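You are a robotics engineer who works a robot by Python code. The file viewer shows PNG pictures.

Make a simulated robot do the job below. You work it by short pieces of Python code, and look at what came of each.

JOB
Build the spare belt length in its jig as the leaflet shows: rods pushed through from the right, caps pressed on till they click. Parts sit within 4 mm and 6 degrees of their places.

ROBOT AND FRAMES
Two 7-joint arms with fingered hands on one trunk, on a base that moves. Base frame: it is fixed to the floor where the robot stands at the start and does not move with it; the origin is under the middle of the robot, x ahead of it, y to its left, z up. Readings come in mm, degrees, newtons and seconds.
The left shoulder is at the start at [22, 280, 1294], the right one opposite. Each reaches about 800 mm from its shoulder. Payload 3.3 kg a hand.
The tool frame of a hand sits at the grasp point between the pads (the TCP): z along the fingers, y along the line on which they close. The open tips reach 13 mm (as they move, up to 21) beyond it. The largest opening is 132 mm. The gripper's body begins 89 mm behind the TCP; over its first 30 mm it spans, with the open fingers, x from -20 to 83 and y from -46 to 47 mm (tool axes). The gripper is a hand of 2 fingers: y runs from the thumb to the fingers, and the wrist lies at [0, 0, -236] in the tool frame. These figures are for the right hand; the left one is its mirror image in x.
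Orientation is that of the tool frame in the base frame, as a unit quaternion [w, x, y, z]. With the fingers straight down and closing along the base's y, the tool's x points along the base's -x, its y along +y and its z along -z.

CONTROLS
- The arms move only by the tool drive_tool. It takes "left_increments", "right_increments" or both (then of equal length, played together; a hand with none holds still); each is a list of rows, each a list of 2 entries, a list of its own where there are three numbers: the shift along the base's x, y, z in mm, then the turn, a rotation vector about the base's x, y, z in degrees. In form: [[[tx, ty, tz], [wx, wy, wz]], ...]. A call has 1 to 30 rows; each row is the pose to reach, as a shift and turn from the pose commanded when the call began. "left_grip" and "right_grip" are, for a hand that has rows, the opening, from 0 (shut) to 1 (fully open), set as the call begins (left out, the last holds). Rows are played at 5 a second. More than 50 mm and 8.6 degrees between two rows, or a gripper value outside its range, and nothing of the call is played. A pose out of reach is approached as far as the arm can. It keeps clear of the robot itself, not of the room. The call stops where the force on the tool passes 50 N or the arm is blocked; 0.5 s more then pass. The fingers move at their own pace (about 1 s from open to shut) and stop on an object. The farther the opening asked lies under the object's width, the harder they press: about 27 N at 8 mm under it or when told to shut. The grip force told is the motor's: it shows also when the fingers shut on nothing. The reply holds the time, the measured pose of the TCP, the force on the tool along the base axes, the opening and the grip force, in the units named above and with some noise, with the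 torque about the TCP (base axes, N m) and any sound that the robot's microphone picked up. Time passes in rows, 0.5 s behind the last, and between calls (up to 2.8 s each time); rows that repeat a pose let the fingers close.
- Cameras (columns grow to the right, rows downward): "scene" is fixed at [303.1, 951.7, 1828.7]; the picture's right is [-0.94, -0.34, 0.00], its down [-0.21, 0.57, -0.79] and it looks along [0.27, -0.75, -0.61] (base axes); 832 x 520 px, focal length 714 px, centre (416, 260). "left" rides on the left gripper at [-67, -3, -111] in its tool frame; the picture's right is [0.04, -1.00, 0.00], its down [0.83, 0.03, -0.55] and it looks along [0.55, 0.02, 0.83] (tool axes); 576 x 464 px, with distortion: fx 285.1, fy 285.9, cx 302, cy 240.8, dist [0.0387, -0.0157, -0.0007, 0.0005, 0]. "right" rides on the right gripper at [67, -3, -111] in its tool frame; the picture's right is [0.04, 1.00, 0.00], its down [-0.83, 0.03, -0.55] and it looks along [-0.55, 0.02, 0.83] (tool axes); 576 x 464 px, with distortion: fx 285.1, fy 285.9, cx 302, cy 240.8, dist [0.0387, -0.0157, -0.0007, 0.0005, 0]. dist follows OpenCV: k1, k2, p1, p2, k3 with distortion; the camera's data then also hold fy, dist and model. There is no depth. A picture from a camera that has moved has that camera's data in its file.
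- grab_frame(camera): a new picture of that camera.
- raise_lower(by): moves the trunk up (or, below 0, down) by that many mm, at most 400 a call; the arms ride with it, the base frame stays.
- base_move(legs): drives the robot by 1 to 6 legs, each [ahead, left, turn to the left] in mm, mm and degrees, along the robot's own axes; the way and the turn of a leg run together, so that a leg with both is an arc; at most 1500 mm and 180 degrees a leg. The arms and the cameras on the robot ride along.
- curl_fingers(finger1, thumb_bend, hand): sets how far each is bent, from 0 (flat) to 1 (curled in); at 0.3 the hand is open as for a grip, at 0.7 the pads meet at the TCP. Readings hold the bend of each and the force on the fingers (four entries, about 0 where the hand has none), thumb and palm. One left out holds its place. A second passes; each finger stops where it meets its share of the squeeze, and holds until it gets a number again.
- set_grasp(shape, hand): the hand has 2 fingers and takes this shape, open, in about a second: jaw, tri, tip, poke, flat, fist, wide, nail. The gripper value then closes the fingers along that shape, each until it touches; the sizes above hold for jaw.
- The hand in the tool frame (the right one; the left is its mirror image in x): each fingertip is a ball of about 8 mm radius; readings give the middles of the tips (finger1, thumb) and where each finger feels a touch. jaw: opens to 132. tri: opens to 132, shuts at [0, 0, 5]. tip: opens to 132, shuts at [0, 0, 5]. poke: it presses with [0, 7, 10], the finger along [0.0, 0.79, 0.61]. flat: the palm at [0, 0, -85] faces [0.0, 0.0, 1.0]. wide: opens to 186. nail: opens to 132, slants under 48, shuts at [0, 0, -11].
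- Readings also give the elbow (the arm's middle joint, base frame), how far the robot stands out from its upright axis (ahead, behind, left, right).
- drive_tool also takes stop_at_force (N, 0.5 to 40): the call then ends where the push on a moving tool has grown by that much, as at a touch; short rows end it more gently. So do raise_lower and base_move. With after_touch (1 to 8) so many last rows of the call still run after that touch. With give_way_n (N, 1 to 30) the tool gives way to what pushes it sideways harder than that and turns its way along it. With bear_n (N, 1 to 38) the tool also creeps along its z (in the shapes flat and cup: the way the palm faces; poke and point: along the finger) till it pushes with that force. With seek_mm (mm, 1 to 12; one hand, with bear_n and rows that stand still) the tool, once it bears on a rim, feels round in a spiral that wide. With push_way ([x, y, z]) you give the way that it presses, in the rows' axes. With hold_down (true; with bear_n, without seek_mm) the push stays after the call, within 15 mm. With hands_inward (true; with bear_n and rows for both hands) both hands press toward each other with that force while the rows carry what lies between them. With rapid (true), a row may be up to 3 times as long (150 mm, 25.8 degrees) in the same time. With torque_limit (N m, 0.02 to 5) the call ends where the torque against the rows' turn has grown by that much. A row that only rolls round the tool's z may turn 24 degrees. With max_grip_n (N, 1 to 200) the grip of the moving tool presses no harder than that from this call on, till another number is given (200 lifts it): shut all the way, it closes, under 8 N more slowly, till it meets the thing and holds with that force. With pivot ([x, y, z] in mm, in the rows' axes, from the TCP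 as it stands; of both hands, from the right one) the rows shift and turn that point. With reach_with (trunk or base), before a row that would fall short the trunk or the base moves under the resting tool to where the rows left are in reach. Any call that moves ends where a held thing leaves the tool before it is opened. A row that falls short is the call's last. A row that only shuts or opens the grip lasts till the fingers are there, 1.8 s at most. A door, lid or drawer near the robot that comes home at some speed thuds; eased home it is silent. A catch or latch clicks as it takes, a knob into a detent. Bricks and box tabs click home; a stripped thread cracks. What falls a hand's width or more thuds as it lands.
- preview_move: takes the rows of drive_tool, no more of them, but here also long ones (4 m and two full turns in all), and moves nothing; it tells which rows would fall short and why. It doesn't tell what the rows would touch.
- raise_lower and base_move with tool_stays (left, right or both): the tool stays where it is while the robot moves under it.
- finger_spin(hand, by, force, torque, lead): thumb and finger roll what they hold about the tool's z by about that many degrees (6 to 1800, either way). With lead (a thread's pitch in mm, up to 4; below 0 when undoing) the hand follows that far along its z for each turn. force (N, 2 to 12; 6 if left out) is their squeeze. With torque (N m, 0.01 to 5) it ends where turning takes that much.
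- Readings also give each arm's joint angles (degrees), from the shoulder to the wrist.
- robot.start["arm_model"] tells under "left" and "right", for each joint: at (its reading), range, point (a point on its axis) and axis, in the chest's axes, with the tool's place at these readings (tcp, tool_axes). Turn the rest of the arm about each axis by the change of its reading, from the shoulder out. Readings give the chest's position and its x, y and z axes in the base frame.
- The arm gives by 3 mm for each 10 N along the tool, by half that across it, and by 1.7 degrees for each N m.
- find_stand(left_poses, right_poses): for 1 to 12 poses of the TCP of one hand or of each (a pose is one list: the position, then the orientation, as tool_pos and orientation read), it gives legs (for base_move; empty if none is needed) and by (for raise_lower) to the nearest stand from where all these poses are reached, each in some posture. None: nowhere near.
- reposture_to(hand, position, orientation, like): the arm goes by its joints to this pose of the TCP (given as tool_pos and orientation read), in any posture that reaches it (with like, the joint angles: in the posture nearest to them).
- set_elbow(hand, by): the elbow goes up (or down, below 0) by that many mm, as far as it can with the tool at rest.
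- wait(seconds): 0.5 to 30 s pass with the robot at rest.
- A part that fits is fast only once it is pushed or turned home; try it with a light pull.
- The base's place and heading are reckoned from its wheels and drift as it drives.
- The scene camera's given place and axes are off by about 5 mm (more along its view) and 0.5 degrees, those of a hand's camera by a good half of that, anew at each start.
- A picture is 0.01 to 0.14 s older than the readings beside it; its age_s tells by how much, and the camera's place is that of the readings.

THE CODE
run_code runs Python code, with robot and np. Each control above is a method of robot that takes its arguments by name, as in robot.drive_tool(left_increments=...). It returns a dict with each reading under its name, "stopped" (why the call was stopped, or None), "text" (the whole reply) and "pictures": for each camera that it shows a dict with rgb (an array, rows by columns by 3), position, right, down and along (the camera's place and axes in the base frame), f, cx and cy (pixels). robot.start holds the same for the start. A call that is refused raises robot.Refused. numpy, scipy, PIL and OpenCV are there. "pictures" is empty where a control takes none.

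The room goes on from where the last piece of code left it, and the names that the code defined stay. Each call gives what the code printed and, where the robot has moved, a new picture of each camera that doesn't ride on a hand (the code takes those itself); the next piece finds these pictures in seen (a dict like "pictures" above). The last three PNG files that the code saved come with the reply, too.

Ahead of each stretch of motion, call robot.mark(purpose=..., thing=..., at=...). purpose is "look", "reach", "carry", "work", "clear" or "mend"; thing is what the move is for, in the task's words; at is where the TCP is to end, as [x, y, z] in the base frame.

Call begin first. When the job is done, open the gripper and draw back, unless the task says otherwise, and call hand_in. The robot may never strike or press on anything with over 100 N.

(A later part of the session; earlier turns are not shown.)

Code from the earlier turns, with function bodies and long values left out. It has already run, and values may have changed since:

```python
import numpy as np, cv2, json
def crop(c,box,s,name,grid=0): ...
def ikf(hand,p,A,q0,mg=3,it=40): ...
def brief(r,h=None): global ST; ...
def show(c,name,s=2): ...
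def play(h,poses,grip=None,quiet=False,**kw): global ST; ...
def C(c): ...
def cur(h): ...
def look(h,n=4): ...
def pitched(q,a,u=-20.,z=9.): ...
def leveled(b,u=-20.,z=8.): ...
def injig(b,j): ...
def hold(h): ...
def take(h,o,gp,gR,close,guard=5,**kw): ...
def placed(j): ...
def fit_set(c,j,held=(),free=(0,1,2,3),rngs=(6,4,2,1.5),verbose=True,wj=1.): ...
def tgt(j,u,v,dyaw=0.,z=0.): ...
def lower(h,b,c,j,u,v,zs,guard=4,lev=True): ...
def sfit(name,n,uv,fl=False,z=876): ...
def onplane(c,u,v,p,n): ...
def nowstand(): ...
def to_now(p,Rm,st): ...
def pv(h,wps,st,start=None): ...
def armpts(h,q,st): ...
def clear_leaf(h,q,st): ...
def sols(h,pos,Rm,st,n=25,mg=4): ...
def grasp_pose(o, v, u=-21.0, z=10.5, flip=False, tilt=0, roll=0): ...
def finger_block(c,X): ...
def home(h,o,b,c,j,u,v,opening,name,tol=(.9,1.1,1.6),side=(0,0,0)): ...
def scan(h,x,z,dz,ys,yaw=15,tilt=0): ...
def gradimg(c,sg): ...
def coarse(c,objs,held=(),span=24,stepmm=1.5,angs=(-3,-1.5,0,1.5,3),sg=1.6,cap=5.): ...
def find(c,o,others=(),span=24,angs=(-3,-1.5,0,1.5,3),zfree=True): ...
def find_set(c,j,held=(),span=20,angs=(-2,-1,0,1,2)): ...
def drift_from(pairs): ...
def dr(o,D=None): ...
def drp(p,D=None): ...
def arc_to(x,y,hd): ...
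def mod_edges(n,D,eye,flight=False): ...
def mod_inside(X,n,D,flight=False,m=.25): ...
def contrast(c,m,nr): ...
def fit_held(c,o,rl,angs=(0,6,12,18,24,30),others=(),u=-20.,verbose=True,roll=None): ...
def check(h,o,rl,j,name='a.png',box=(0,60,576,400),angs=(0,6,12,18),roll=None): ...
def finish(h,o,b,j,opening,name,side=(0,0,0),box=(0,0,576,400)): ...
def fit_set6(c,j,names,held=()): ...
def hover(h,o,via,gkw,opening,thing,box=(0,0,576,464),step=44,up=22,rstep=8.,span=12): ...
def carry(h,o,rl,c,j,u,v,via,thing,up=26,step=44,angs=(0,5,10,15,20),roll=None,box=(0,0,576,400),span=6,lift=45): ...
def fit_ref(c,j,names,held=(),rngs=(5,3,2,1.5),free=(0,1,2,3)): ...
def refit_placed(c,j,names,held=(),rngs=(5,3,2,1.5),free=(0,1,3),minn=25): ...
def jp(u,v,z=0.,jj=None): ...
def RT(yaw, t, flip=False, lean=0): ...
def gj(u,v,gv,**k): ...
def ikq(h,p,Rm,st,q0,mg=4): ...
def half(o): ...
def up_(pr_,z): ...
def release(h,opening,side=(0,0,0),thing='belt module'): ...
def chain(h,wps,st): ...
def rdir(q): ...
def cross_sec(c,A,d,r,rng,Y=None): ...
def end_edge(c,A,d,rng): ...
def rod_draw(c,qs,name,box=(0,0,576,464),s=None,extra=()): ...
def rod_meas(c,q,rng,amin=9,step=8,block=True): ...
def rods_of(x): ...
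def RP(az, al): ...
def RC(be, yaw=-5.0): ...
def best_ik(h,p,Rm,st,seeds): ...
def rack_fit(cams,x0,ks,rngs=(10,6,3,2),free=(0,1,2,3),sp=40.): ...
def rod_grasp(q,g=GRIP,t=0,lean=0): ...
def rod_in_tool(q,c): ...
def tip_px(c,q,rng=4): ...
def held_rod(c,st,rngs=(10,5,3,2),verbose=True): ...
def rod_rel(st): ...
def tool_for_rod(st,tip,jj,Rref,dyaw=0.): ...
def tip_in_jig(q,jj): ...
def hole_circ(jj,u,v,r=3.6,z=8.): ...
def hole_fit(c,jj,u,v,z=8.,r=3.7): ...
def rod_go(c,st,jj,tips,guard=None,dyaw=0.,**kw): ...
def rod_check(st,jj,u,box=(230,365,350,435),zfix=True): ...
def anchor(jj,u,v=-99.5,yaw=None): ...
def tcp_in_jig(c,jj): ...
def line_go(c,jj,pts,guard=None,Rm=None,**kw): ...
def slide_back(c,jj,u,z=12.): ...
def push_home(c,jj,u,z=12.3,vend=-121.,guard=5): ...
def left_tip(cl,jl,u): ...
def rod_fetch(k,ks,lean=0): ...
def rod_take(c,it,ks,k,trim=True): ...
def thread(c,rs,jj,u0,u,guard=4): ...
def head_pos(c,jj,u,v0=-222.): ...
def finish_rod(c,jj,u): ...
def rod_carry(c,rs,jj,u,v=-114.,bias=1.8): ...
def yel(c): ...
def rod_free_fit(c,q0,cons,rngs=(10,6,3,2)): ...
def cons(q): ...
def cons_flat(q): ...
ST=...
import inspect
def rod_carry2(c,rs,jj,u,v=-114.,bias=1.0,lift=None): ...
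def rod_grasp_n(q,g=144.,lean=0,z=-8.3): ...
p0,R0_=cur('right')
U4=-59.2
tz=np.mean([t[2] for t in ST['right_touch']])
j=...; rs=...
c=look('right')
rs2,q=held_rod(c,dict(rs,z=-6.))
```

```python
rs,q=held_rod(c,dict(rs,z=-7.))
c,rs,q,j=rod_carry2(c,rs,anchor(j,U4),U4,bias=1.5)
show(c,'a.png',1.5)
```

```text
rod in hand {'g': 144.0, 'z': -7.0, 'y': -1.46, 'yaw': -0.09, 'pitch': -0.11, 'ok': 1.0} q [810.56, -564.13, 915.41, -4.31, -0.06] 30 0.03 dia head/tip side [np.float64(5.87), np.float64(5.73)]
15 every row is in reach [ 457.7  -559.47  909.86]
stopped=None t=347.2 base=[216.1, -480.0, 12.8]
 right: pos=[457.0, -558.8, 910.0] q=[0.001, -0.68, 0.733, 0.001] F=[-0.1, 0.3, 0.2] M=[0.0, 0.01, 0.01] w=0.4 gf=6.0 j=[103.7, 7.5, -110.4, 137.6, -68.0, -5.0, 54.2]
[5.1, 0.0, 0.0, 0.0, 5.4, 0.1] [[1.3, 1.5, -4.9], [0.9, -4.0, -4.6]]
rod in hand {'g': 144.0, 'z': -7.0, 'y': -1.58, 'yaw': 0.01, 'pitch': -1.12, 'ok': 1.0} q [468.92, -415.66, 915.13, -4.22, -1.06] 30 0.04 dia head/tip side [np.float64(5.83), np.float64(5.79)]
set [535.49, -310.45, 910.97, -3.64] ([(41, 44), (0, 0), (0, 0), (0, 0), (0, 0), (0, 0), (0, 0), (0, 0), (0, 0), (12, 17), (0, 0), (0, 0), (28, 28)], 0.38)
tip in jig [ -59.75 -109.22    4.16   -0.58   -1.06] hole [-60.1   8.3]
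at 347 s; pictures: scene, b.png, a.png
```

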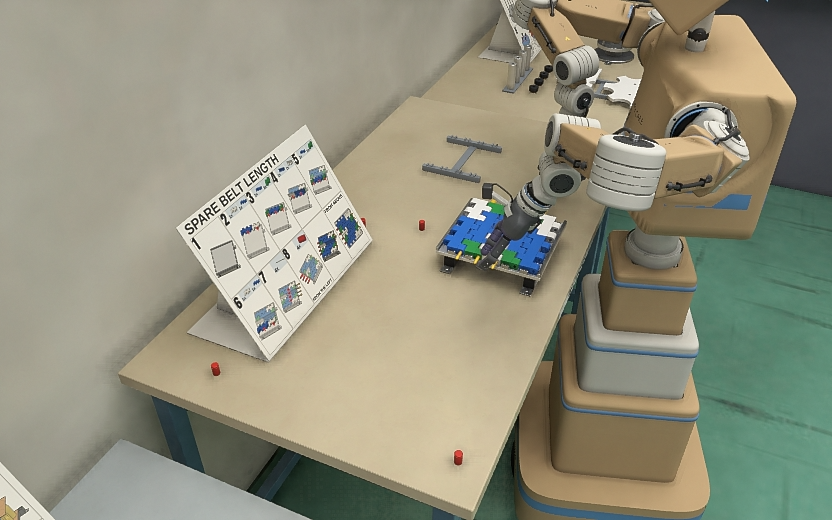

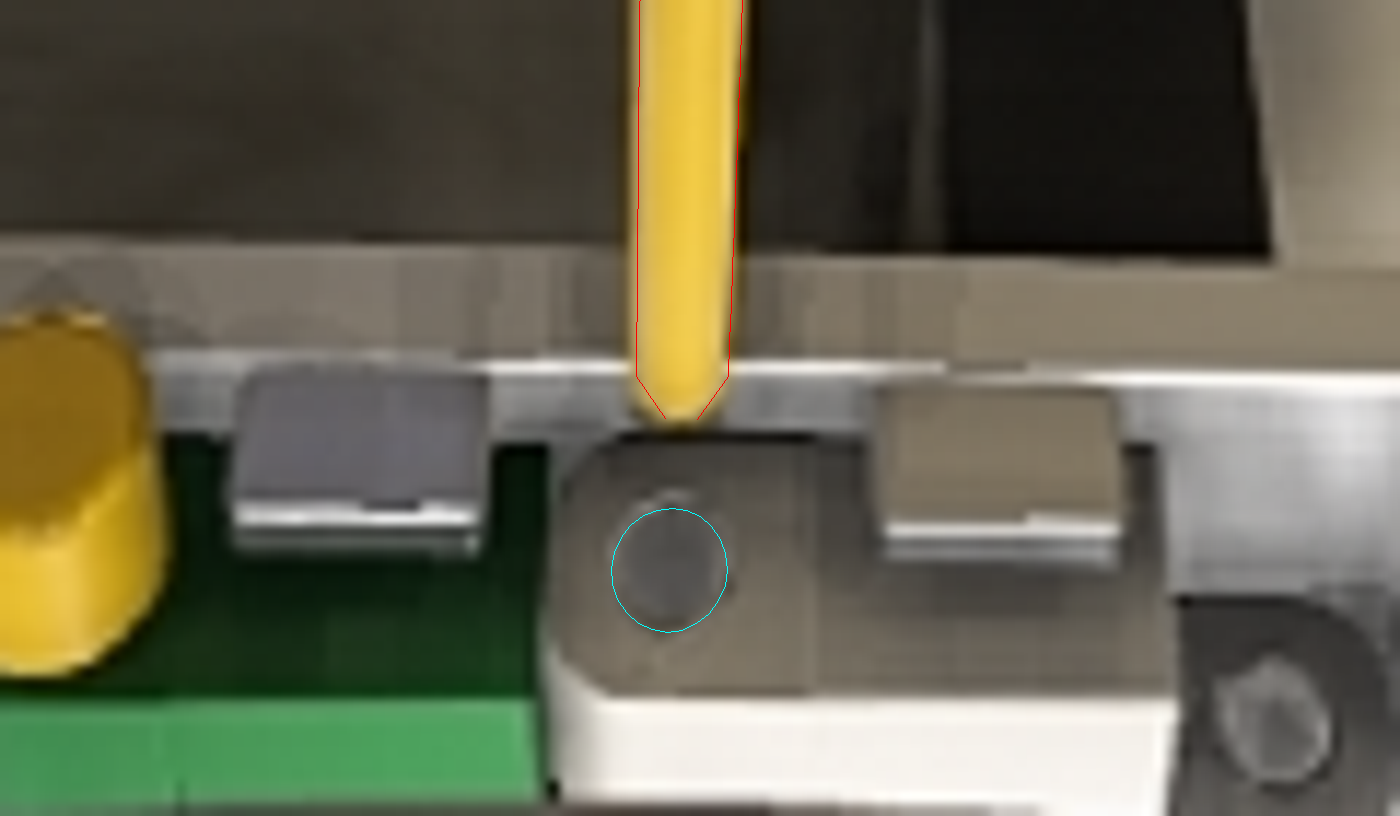

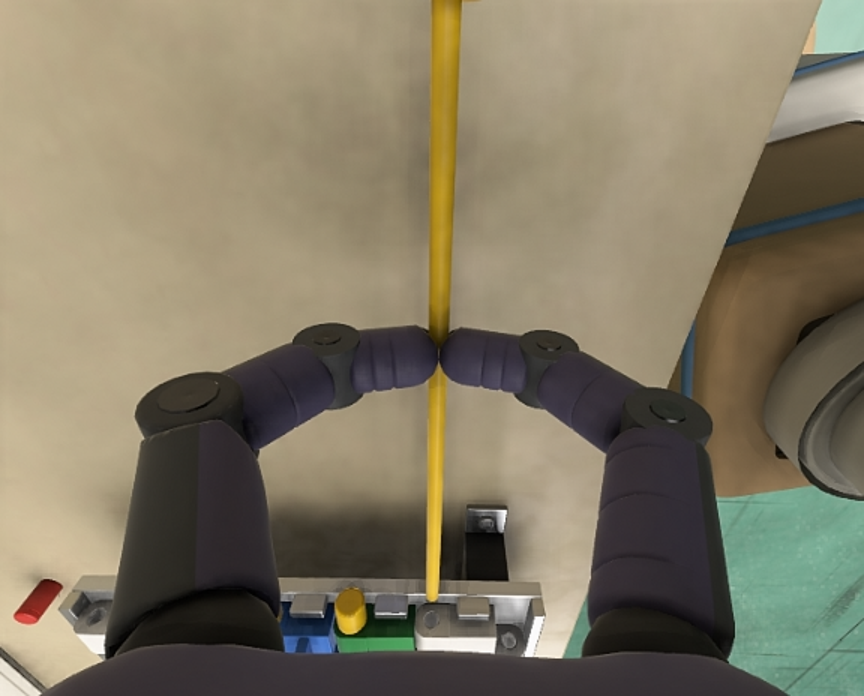

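```python
U4=-59.5
robot.mark(purpose='work',thing='yellow rod',at=jp(U4,-138,1).tolist())
ja=anchor(j,U4)
r=rod_go(c,rs,ja,[(U4,-108,5.8),(U4,-106,7.2),(U4,-104,7.4)],guard=3)
c,rs,q,j=rod_check(rs,ja,U4,zfix=False);print(hole_fit(c,j,U4,-99.2),ST['right_finger forces'],ST.get('right_touch'))
```

```text
stopped=None t=348.1 base=[216.1, -480.1, 12.8]
 right: pos=[457.9, -554.5, 910.1] q=[0.006, -0.676, 0.736, 0.007] F=[0.2, -0.6, 0.4] M=[0.01, -0.01, -0.02] w=0.4 gf=5.8 j=[103.4, 7.7, -110.2, 137.5, -67.7, -5.8, 54.4]
rod in hand {'g': 144.0, 'z': -7.0, 'y': -1.58, 'yaw': 0.01, 'pitch': -1.18, 'ok': 1.0} q [471.67, -410.81, 916.69, -4.81, -0.06] 30 0.06 dia head/tip side [np.float64(5.89), np.float64(5.82)]
set [535.92, -308.78, 909.32, -3.23] ([(41, 46), (0, 0), (0, 0), (0, 0), (0, 0), (0, 0), (0, 0), (0, 0), (0, 0), (13, 21), (0, 0), (0, 0), (33, 35)], 0.27)
tip in jig [ -58.4  -105.49    7.37   -1.58   -0.06]
[-58.3   8.3] [5.0, 0.1, 0.1, 0.0, 5.4, 0.0] [[1.3, 1.3, -4.8], [1.4, -4.5, -4.5]]
at 348 s; pictures: scene, b.png
```

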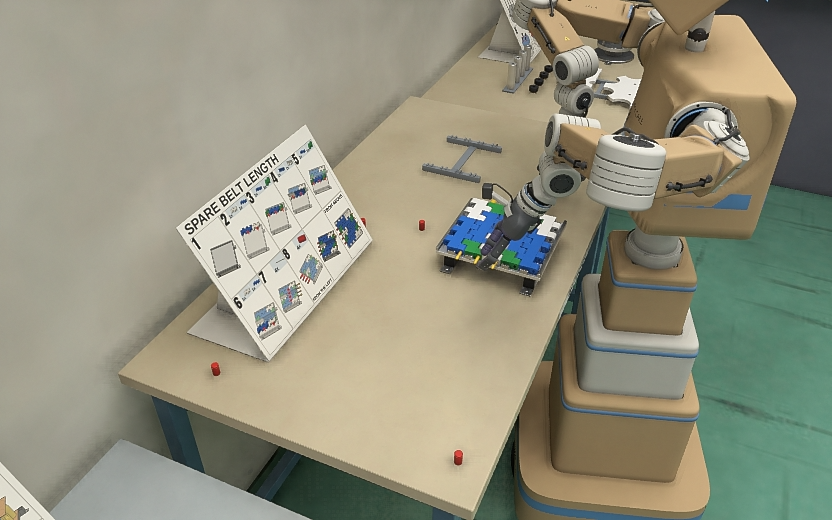

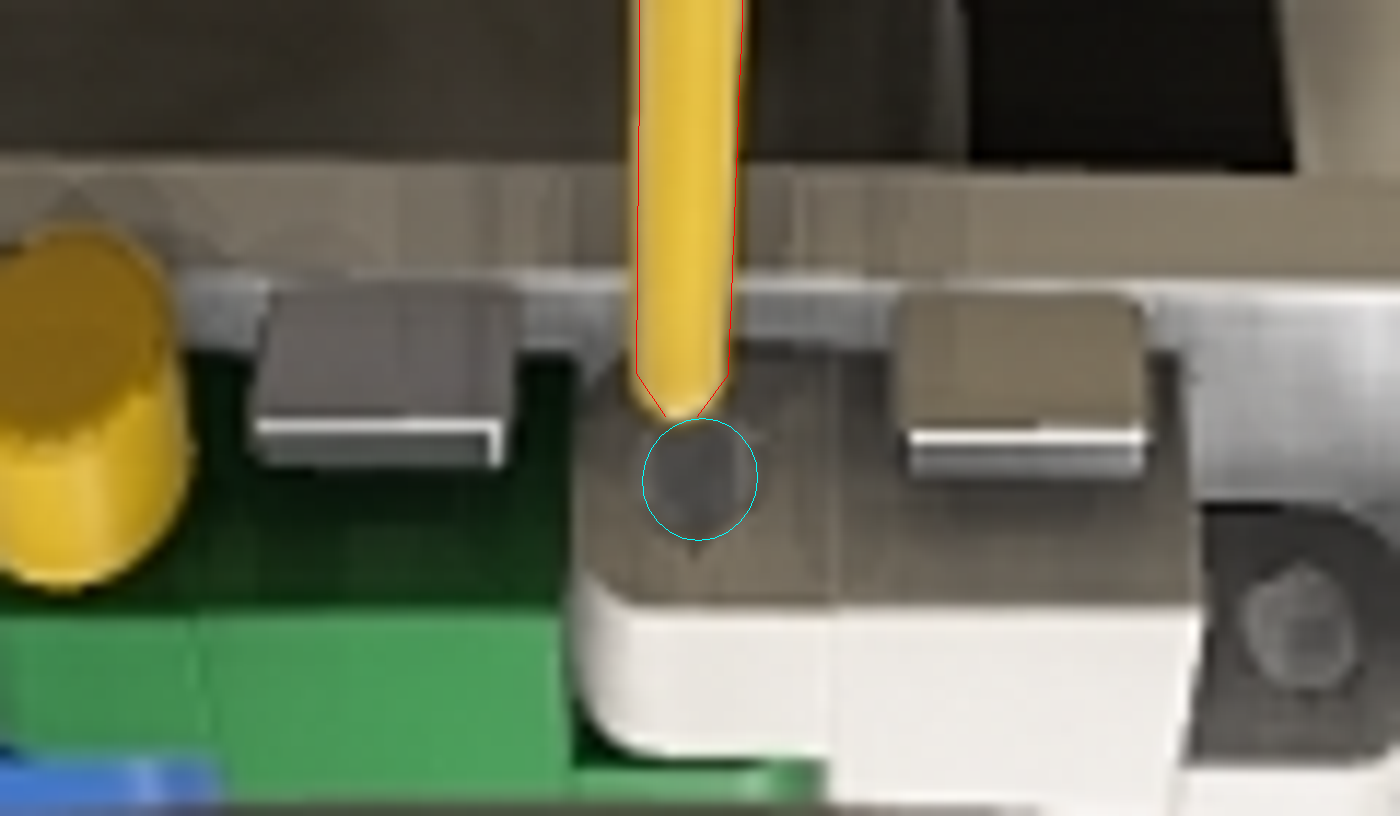

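```python
ja=anchor(j,U4,yaw=-4.6);vend=-138+rs['g']
tips=[(-58.9,-103,8.),(-59.0,-99,8.),(-59.1,-95,8.),(-59.2,-88,8.),(-59.3,-80,8.)]+[(-59.4,v,8.) for v in np.linspace(-70,vend,7)]
r=rod_go(c,rs,ja,tips,guard=3)
c=look('right');crop(c,(130,130,470,430),3.6,'b.png');j=fit_set(C(c),ja,rngs=(5,3,2,1.5));print(tcp_in_jig(c,j),ST['right_finger forces'],ST.get('right_touch'))
```

```text
stopped=stopped in row 12 (right hand): the force on the tool changed by as much as was asked; the commanded pose now lies on the row's line, as far along as the tool got t=353.5 base=[216.1, -480.0, 12.9]
 right: pos=[465.3, -448.6, 911.6] q=[0.007, -0.679, 0.734, 0.007] F=[-0.5, 2.0, 1.6] M=[0.01, -0.02, 0.0] w=0.7 gf=6.4 j=[102.1, -7.6, -106.4, 113.0, -68.4, 2.5, 47.0]
set [535.58, -310.57, 910.21, -4.26] ([(53, 63), (0, 0), (25, 27), (9, 13), (0, 0), (0, 0), (0, 0), (5, 5), (0, 0), (48, 55), (53, 53), (29, 30), (92, 96)], 0.41)
[ -61.24 -143.43    0.09] [6.0, 0.1, 0.1, 0.0, 6.7, 0.0] [[-0.7, 0.6, -4.6], [-0.2, -3.8, -4.9]]
at 353 s; pictures: scene, b.png
```

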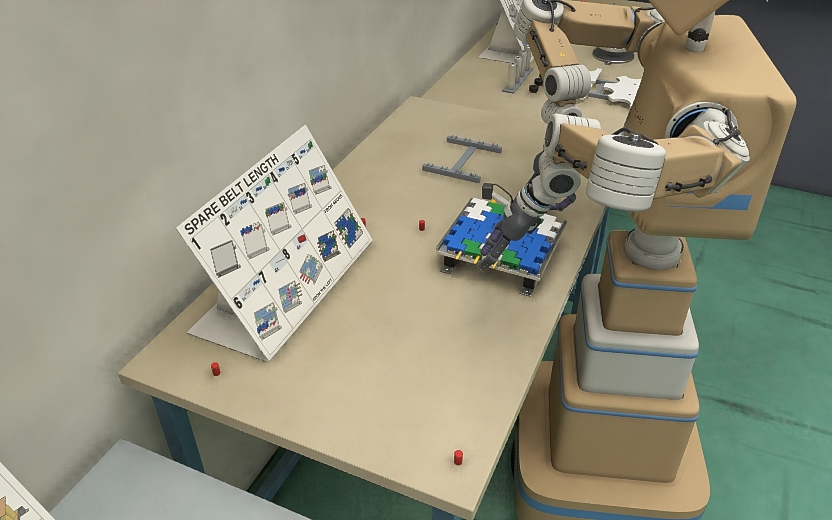

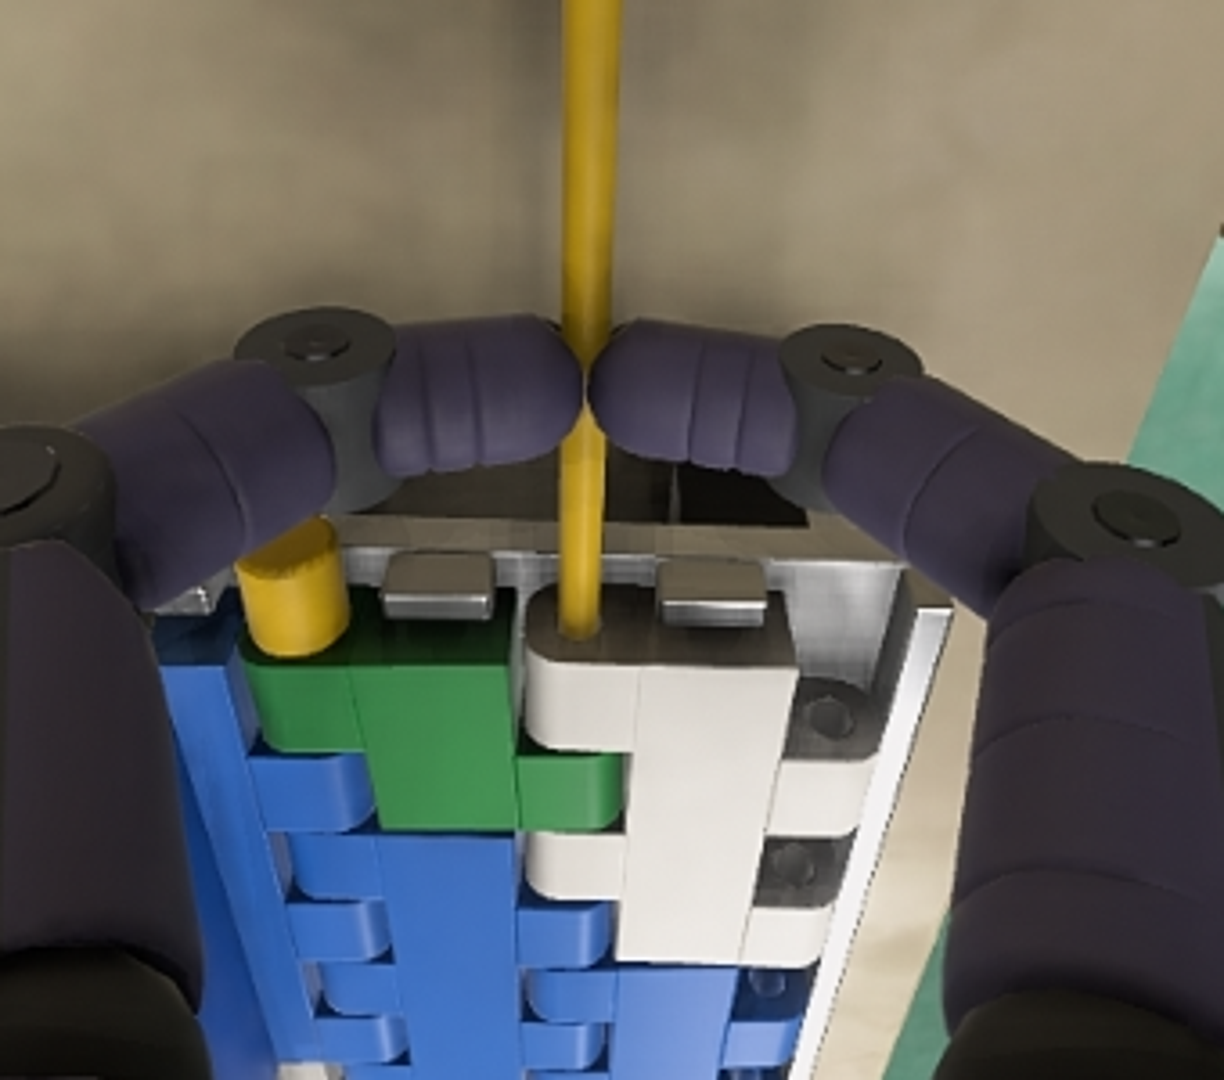

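```python
robot.mark(purpose='reach',thing='yellow rod',at=jp(-60,-256,12).tolist())
r=robot.set_grasp(shape='jaw',hand='right');brief(r,'right')
c=look('right');j=fit_set(C(c),anchor(j,U4),rngs=(5,3,2,1.5));ja=anchor(j,U4);t0_=tcp_in_jig(c,ja);print(t0_)
r=line_go(c,ja,[(-60.5,t0_[1]-10,4.),(-60.5,t0_[1]-32,10.),(-60.5,-202,11.5),(-60.5,-228,11.5),(-60.5,-248,11.5),(-60.5,-256,11.5)],grip=26/132)
c=look('right');show(c,'a.png',1.5);j=fit_set(C(c),anchor(j,U4),rngs=(6,4,2,1.5));ja=anchor(j,U4);hp=head_pos(c,ja,U4,v0=-237.);print('tcp',tcp_in_jig(c,ja),'head u',hp)
```

```text
stopped=None t=354.4 base=[216.1, -480.1, 12.8]
 right: pos=[465.9, -450.0, 908.9] q=[0.006, -0.679, 0.734, 0.006] F=[1.2, -0.5, -0.6] M=[-0.01, 0.03, 0.01] w=124.3 gf=0.1 j=[102.0, -7.6, -106.5, 113.0, -68.4, 2.4, 47.0]
set [535.5, -310.0, 908.84, -4.11] ([(58, 70), (0, 0), (20, 24), (4, 6), (0, 0), (0, 0), (0, 0), (9, 10), (0, 0), (48, 62), (53, 54), (26, 29), (96, 101)], 0.45)
[ -60.83 -144.65   -0.22]
stopped=None t=356.3 base=[216.1, -480.0, 12.8]
 right: pos=[456.7, -558.0, 923.5] q=[0.007, -0.68, 0.734, 0.007] F=[0.3, -0.3, 0.1] M=[-0.01, -0.01, -0.02] w=37.2 gf=1.2 j=[103.7, 9.3, -106.8, 139.7, -70.2, -3.8, 55.4]
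set [536.52, -308.93, 909.17, -3.89] ([(41, 46), (0, 0), (0, 0), (0, 0), (0, 0), (0, 0), (0, 0), (1, 1), (0, 0), (36, 40), (0, 0), (0, 0), (49, 51)], 0.25)
tcp [ -60.84 -255.46   13.42] head u [-58.3, -58.6]
at 356 s; pictures: scene, a.png
```

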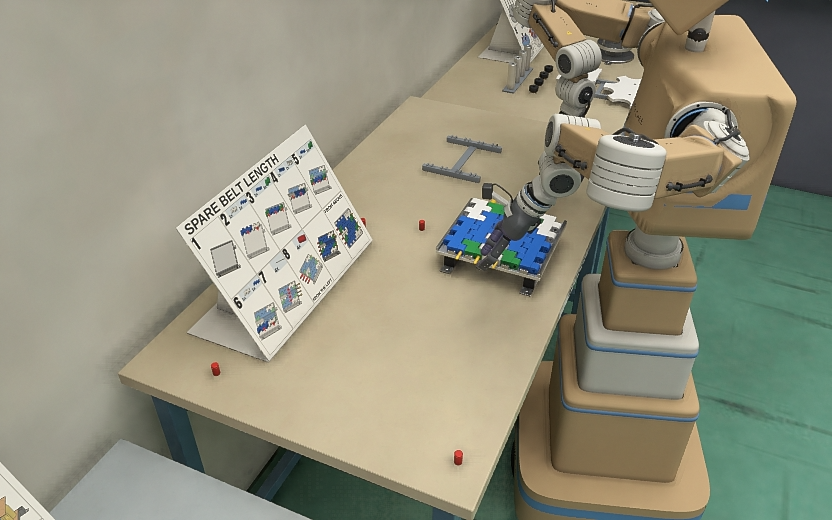

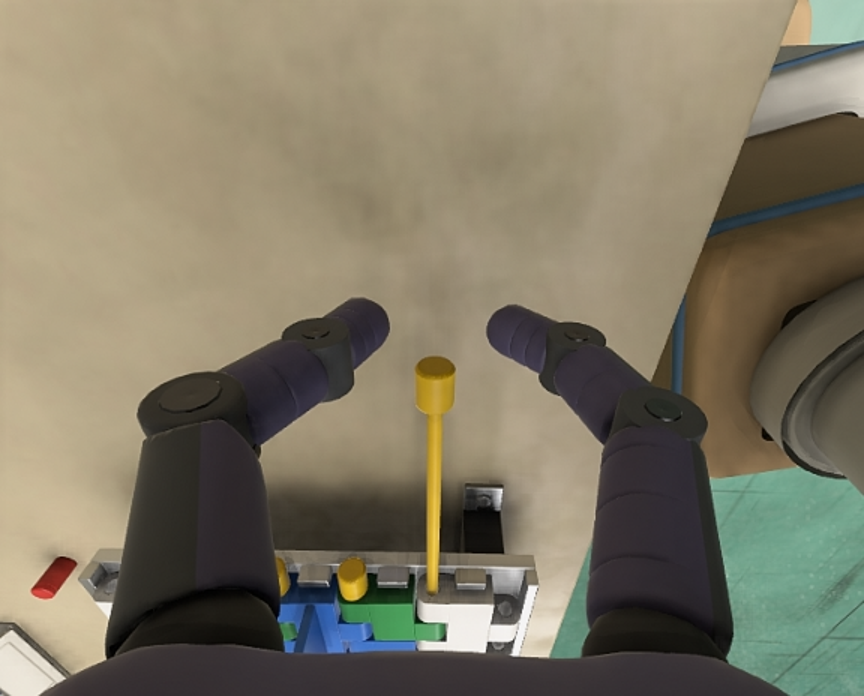

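```python
robot.mark(purpose='work',thing='yellow rod',at=jp(-59.3,-122,12,ja).tolist())
vs=[-254.5,-253,-251,-248,-244]+list(np.linspace(-236,-132,9))+[-128,-125,-123,-121.3]
us=np.interp(vs,[-256,-249,-235,-130],[-60.5,-58.7,-58.6,-59.4])
r=line_go(c,ja,[(u,v,12.) for u,v in zip(us,vs)],guard=5,grip=1/132)
c=look('right');crop(c,(180,130,420,330),5,'b.png');j=fit_set(C(c),ja,rngs=(4,2,1.5));print(tcp_in_jig(c,j),ST['right_finger forces'],ST.get('right_touch'))
cl=look('left');show(cl,'c.png',2)
```

```text
stopped=None t=363.2 base=[216.1, -480.1, 12.8]
 right: pos=[468.1, -425.2, 919.6] q=[0.005, -0.679, 0.734, 0.006] F=[-0.1, -3.0, 1.3] M=[-0.04, -0.02, 0.01] w=0.0 gf=4.1 j=[102.6, -11.0, -104.8, 106.5, -69.8, 5.6, 44.5]
set [537.16, -308.11, 909.41, -4.62] ([(35, 55), (5, 8), (15, 31), (11, 23), (0, 0), (0, 0), (3, 3), (19, 20), (6, 7), (45, 48), (108, 110), (71, 73), (82, 104)], 0.49)
[ -59.23 -122.75   11.19] [0.1, 0.1, 0.0, 0.0, 0.0, 0.1] None
at 363 s; pictures: scene, b.png, c.png
```

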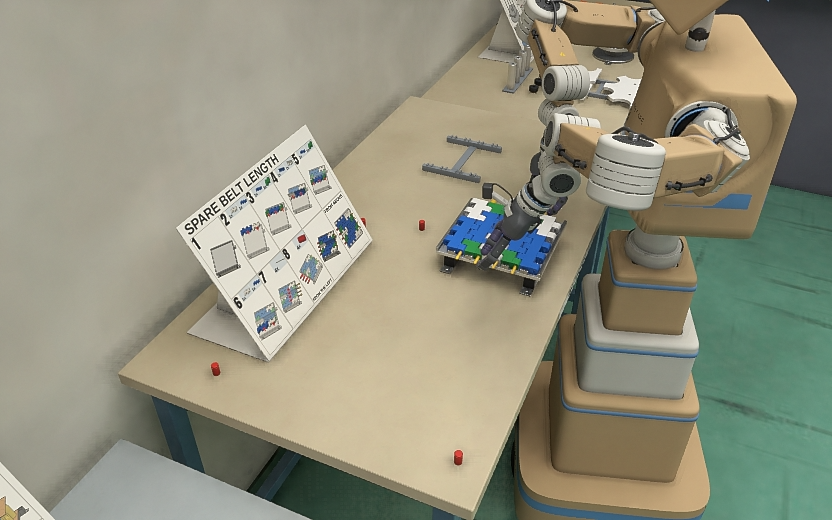

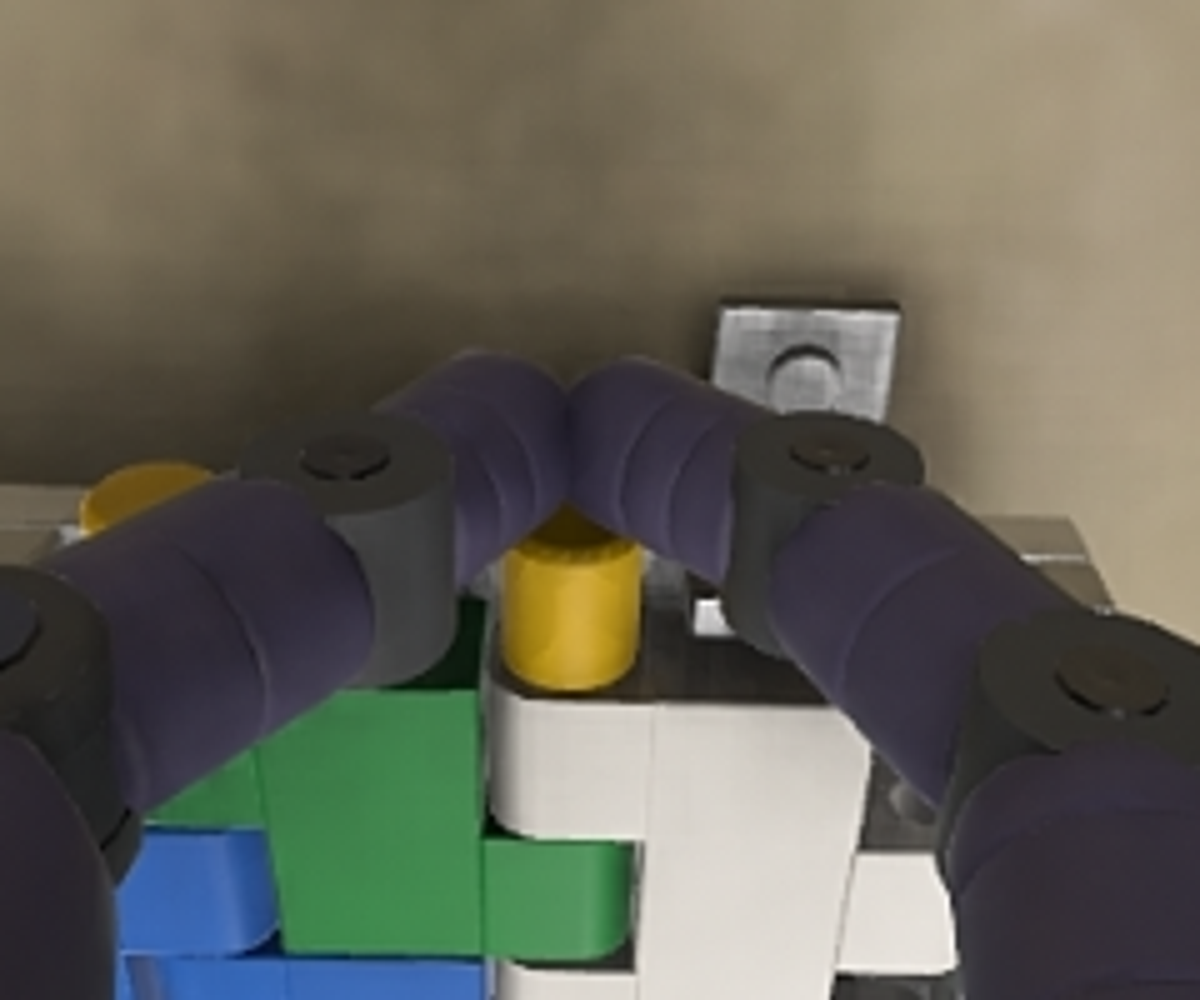

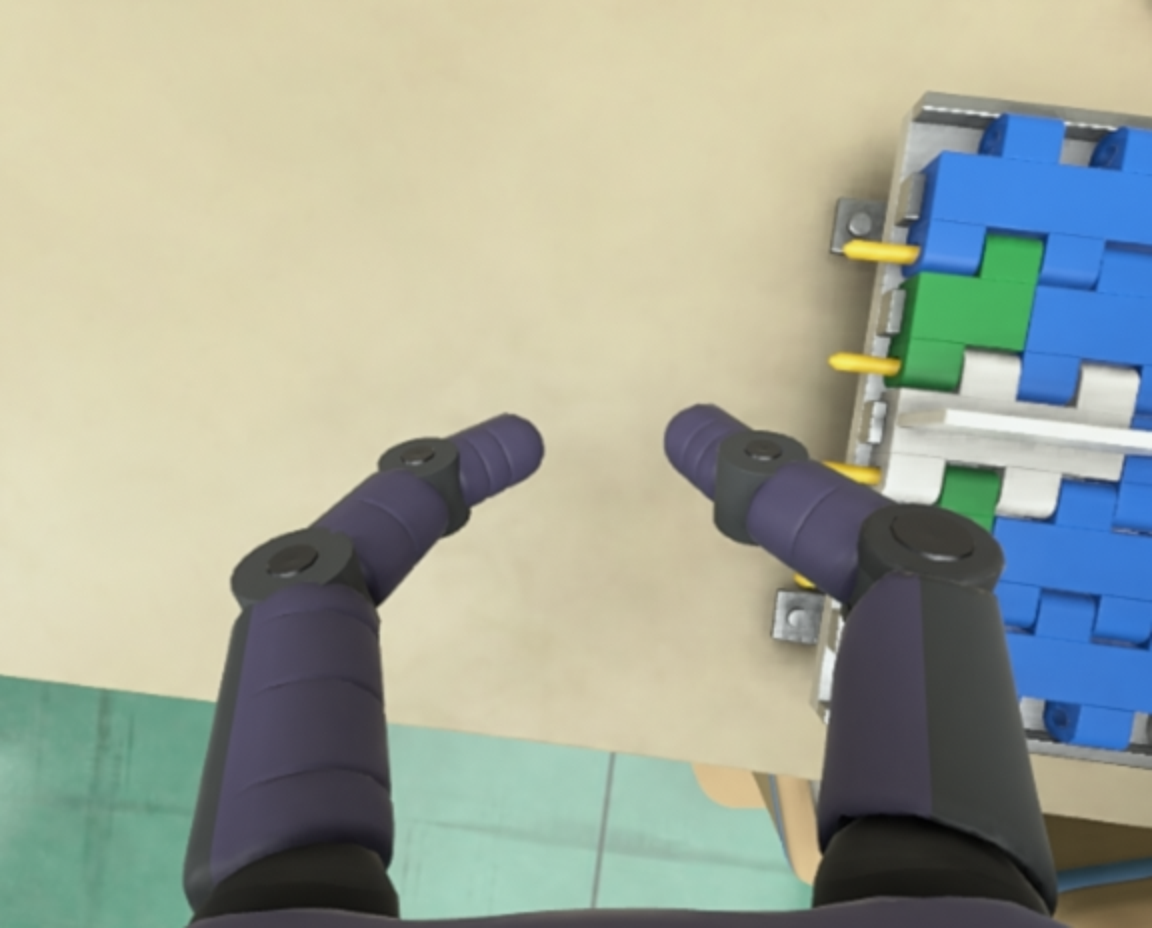

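```python
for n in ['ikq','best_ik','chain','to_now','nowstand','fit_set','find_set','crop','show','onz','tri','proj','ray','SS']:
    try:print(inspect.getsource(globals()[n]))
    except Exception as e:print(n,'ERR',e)
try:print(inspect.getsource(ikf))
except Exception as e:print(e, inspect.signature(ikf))
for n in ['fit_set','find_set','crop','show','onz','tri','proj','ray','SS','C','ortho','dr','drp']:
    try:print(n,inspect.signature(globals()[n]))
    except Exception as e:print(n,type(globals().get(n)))
print([ (k,[jn['range'] for jn in v['joints']] if 'joints' in v else v.keys()) for k,v in robot.start['arm_model'].items() if isinstance(v,dict)])
print(ST['left_joint angles'],ST['right_joint angles'],nowstand())
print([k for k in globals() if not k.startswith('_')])
```

```text
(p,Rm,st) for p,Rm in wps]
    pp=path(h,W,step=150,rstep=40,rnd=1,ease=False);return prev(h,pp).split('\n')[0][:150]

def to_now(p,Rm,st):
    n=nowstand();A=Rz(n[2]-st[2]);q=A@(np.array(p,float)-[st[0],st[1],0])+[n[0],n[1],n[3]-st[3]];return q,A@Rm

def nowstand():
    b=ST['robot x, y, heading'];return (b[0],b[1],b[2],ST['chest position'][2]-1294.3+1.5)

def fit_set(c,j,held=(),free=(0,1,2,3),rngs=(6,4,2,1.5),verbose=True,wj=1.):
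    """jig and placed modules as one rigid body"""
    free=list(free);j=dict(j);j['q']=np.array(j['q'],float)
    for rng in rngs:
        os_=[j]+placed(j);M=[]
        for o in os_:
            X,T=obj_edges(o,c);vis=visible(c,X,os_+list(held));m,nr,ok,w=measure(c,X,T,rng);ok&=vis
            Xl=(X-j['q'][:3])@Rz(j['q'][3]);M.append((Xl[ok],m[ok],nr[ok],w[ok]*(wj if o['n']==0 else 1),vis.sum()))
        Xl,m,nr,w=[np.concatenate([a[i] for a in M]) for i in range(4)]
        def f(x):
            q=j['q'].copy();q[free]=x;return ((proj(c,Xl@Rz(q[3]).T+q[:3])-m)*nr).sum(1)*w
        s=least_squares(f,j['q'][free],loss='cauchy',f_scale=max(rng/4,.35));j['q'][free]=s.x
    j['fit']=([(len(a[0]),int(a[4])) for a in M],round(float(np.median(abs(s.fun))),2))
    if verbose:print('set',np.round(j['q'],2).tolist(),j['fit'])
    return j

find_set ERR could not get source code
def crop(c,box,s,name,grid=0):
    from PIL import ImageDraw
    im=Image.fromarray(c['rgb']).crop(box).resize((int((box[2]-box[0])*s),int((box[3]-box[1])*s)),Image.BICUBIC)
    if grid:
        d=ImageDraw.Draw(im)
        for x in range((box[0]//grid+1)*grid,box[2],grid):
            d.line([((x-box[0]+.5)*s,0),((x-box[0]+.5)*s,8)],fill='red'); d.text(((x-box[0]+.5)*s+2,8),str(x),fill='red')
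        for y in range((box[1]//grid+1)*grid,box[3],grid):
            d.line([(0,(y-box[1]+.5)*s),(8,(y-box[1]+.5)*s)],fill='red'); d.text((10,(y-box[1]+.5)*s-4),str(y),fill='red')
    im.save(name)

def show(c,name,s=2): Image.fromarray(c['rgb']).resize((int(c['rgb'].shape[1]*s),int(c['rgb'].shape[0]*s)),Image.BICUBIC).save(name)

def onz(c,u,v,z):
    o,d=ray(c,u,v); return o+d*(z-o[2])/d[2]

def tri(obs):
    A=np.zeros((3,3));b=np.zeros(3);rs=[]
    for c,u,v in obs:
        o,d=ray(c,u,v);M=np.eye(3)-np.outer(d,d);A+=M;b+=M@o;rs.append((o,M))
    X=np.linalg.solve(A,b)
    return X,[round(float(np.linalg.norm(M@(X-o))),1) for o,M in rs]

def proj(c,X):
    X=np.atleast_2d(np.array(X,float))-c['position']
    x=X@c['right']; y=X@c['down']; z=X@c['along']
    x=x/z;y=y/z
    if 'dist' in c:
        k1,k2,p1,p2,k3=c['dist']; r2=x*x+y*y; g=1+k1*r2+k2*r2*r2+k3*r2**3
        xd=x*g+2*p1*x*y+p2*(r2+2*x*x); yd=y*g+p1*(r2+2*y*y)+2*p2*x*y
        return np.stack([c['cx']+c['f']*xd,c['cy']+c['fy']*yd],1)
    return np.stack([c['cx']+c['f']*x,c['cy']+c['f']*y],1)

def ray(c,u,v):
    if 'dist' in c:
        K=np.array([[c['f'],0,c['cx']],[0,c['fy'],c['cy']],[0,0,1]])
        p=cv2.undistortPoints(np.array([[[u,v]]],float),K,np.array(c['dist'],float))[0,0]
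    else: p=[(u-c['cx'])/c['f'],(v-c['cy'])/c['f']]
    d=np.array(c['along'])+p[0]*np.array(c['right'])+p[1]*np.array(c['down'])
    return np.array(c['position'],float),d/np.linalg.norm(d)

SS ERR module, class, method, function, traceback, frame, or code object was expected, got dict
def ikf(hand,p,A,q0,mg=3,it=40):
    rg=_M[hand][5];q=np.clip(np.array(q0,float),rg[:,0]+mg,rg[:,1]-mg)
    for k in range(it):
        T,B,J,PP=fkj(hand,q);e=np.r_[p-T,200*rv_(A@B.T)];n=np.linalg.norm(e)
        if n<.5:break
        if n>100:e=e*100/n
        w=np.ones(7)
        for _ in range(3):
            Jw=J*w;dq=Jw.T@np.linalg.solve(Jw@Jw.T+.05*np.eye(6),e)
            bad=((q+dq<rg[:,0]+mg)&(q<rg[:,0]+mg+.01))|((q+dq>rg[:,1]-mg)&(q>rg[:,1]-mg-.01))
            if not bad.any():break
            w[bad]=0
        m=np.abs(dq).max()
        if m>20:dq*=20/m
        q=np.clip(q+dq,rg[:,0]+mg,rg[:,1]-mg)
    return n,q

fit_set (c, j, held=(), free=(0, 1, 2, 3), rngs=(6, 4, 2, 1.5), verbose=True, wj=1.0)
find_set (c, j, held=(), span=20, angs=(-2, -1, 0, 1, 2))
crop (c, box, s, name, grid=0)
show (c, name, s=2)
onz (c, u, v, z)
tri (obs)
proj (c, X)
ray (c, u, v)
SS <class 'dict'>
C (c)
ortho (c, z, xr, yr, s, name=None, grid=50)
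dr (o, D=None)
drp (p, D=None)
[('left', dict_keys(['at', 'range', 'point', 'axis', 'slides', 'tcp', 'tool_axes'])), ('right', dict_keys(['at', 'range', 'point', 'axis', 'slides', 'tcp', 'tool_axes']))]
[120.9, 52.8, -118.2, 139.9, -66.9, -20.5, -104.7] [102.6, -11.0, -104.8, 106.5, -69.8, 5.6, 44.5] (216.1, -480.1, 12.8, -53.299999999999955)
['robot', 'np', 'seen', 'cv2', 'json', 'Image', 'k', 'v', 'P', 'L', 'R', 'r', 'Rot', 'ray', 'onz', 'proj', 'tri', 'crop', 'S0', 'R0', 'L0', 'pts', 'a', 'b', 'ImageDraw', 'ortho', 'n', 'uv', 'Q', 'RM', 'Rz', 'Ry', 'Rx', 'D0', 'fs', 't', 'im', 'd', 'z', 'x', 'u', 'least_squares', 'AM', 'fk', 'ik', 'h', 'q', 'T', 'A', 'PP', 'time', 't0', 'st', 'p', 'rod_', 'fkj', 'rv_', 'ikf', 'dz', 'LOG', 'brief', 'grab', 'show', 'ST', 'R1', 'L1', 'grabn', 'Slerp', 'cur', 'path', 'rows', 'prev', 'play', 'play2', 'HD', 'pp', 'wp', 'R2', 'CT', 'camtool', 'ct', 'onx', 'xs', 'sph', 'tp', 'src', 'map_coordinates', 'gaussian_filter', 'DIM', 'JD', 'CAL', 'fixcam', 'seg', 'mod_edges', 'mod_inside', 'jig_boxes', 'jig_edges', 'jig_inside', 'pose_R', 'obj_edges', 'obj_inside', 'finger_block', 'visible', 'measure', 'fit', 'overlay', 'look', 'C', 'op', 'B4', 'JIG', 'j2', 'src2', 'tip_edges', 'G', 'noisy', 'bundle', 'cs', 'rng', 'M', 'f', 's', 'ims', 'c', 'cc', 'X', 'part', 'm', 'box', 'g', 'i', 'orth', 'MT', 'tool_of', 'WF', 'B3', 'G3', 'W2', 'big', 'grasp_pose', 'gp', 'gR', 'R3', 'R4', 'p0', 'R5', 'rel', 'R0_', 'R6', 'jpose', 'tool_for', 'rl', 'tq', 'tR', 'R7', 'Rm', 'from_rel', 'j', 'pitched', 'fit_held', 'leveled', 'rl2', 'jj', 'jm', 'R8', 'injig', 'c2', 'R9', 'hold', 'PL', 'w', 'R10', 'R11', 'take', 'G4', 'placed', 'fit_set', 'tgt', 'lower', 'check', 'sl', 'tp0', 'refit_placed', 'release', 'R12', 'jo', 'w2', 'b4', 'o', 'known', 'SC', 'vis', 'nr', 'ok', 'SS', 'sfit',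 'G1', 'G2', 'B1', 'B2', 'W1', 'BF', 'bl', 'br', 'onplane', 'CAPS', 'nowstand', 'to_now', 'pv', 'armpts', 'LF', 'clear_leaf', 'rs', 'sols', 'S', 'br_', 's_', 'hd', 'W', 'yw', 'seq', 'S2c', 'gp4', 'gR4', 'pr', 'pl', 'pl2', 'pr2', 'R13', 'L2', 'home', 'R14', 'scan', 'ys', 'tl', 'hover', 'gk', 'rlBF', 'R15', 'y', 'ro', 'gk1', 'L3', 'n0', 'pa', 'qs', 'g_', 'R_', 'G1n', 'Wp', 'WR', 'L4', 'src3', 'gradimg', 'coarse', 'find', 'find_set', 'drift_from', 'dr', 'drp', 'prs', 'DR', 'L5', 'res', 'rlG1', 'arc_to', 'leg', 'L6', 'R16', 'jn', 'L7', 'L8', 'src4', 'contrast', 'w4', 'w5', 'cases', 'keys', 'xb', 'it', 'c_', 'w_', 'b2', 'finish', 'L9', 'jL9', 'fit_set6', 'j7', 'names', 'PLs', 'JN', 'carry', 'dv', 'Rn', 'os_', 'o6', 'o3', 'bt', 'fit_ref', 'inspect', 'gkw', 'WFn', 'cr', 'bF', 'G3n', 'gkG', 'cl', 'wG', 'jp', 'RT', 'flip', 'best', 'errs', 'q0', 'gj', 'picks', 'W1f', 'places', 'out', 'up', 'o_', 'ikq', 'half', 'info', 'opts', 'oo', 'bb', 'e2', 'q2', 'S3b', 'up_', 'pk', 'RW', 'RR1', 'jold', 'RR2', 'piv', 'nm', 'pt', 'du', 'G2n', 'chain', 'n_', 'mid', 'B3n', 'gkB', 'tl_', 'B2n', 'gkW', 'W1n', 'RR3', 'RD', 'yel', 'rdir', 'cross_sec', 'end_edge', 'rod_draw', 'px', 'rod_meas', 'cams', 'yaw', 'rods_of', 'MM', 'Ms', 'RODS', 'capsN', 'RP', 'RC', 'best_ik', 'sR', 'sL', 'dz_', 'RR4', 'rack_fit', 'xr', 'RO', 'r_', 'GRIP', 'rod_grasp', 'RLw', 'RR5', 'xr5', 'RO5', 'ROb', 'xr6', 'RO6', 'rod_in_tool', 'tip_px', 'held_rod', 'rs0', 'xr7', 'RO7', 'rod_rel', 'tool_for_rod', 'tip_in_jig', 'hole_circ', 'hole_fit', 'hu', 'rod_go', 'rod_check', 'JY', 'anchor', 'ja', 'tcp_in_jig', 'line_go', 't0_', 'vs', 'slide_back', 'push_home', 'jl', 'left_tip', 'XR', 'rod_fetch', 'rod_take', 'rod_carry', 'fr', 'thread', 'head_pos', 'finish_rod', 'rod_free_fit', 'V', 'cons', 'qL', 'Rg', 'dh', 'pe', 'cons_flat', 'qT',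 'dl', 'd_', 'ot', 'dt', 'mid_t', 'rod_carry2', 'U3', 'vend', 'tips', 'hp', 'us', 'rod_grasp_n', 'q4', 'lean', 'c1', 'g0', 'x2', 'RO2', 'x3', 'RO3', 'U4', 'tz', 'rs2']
at 363 s; pictures: none, as the robot has not moved
```

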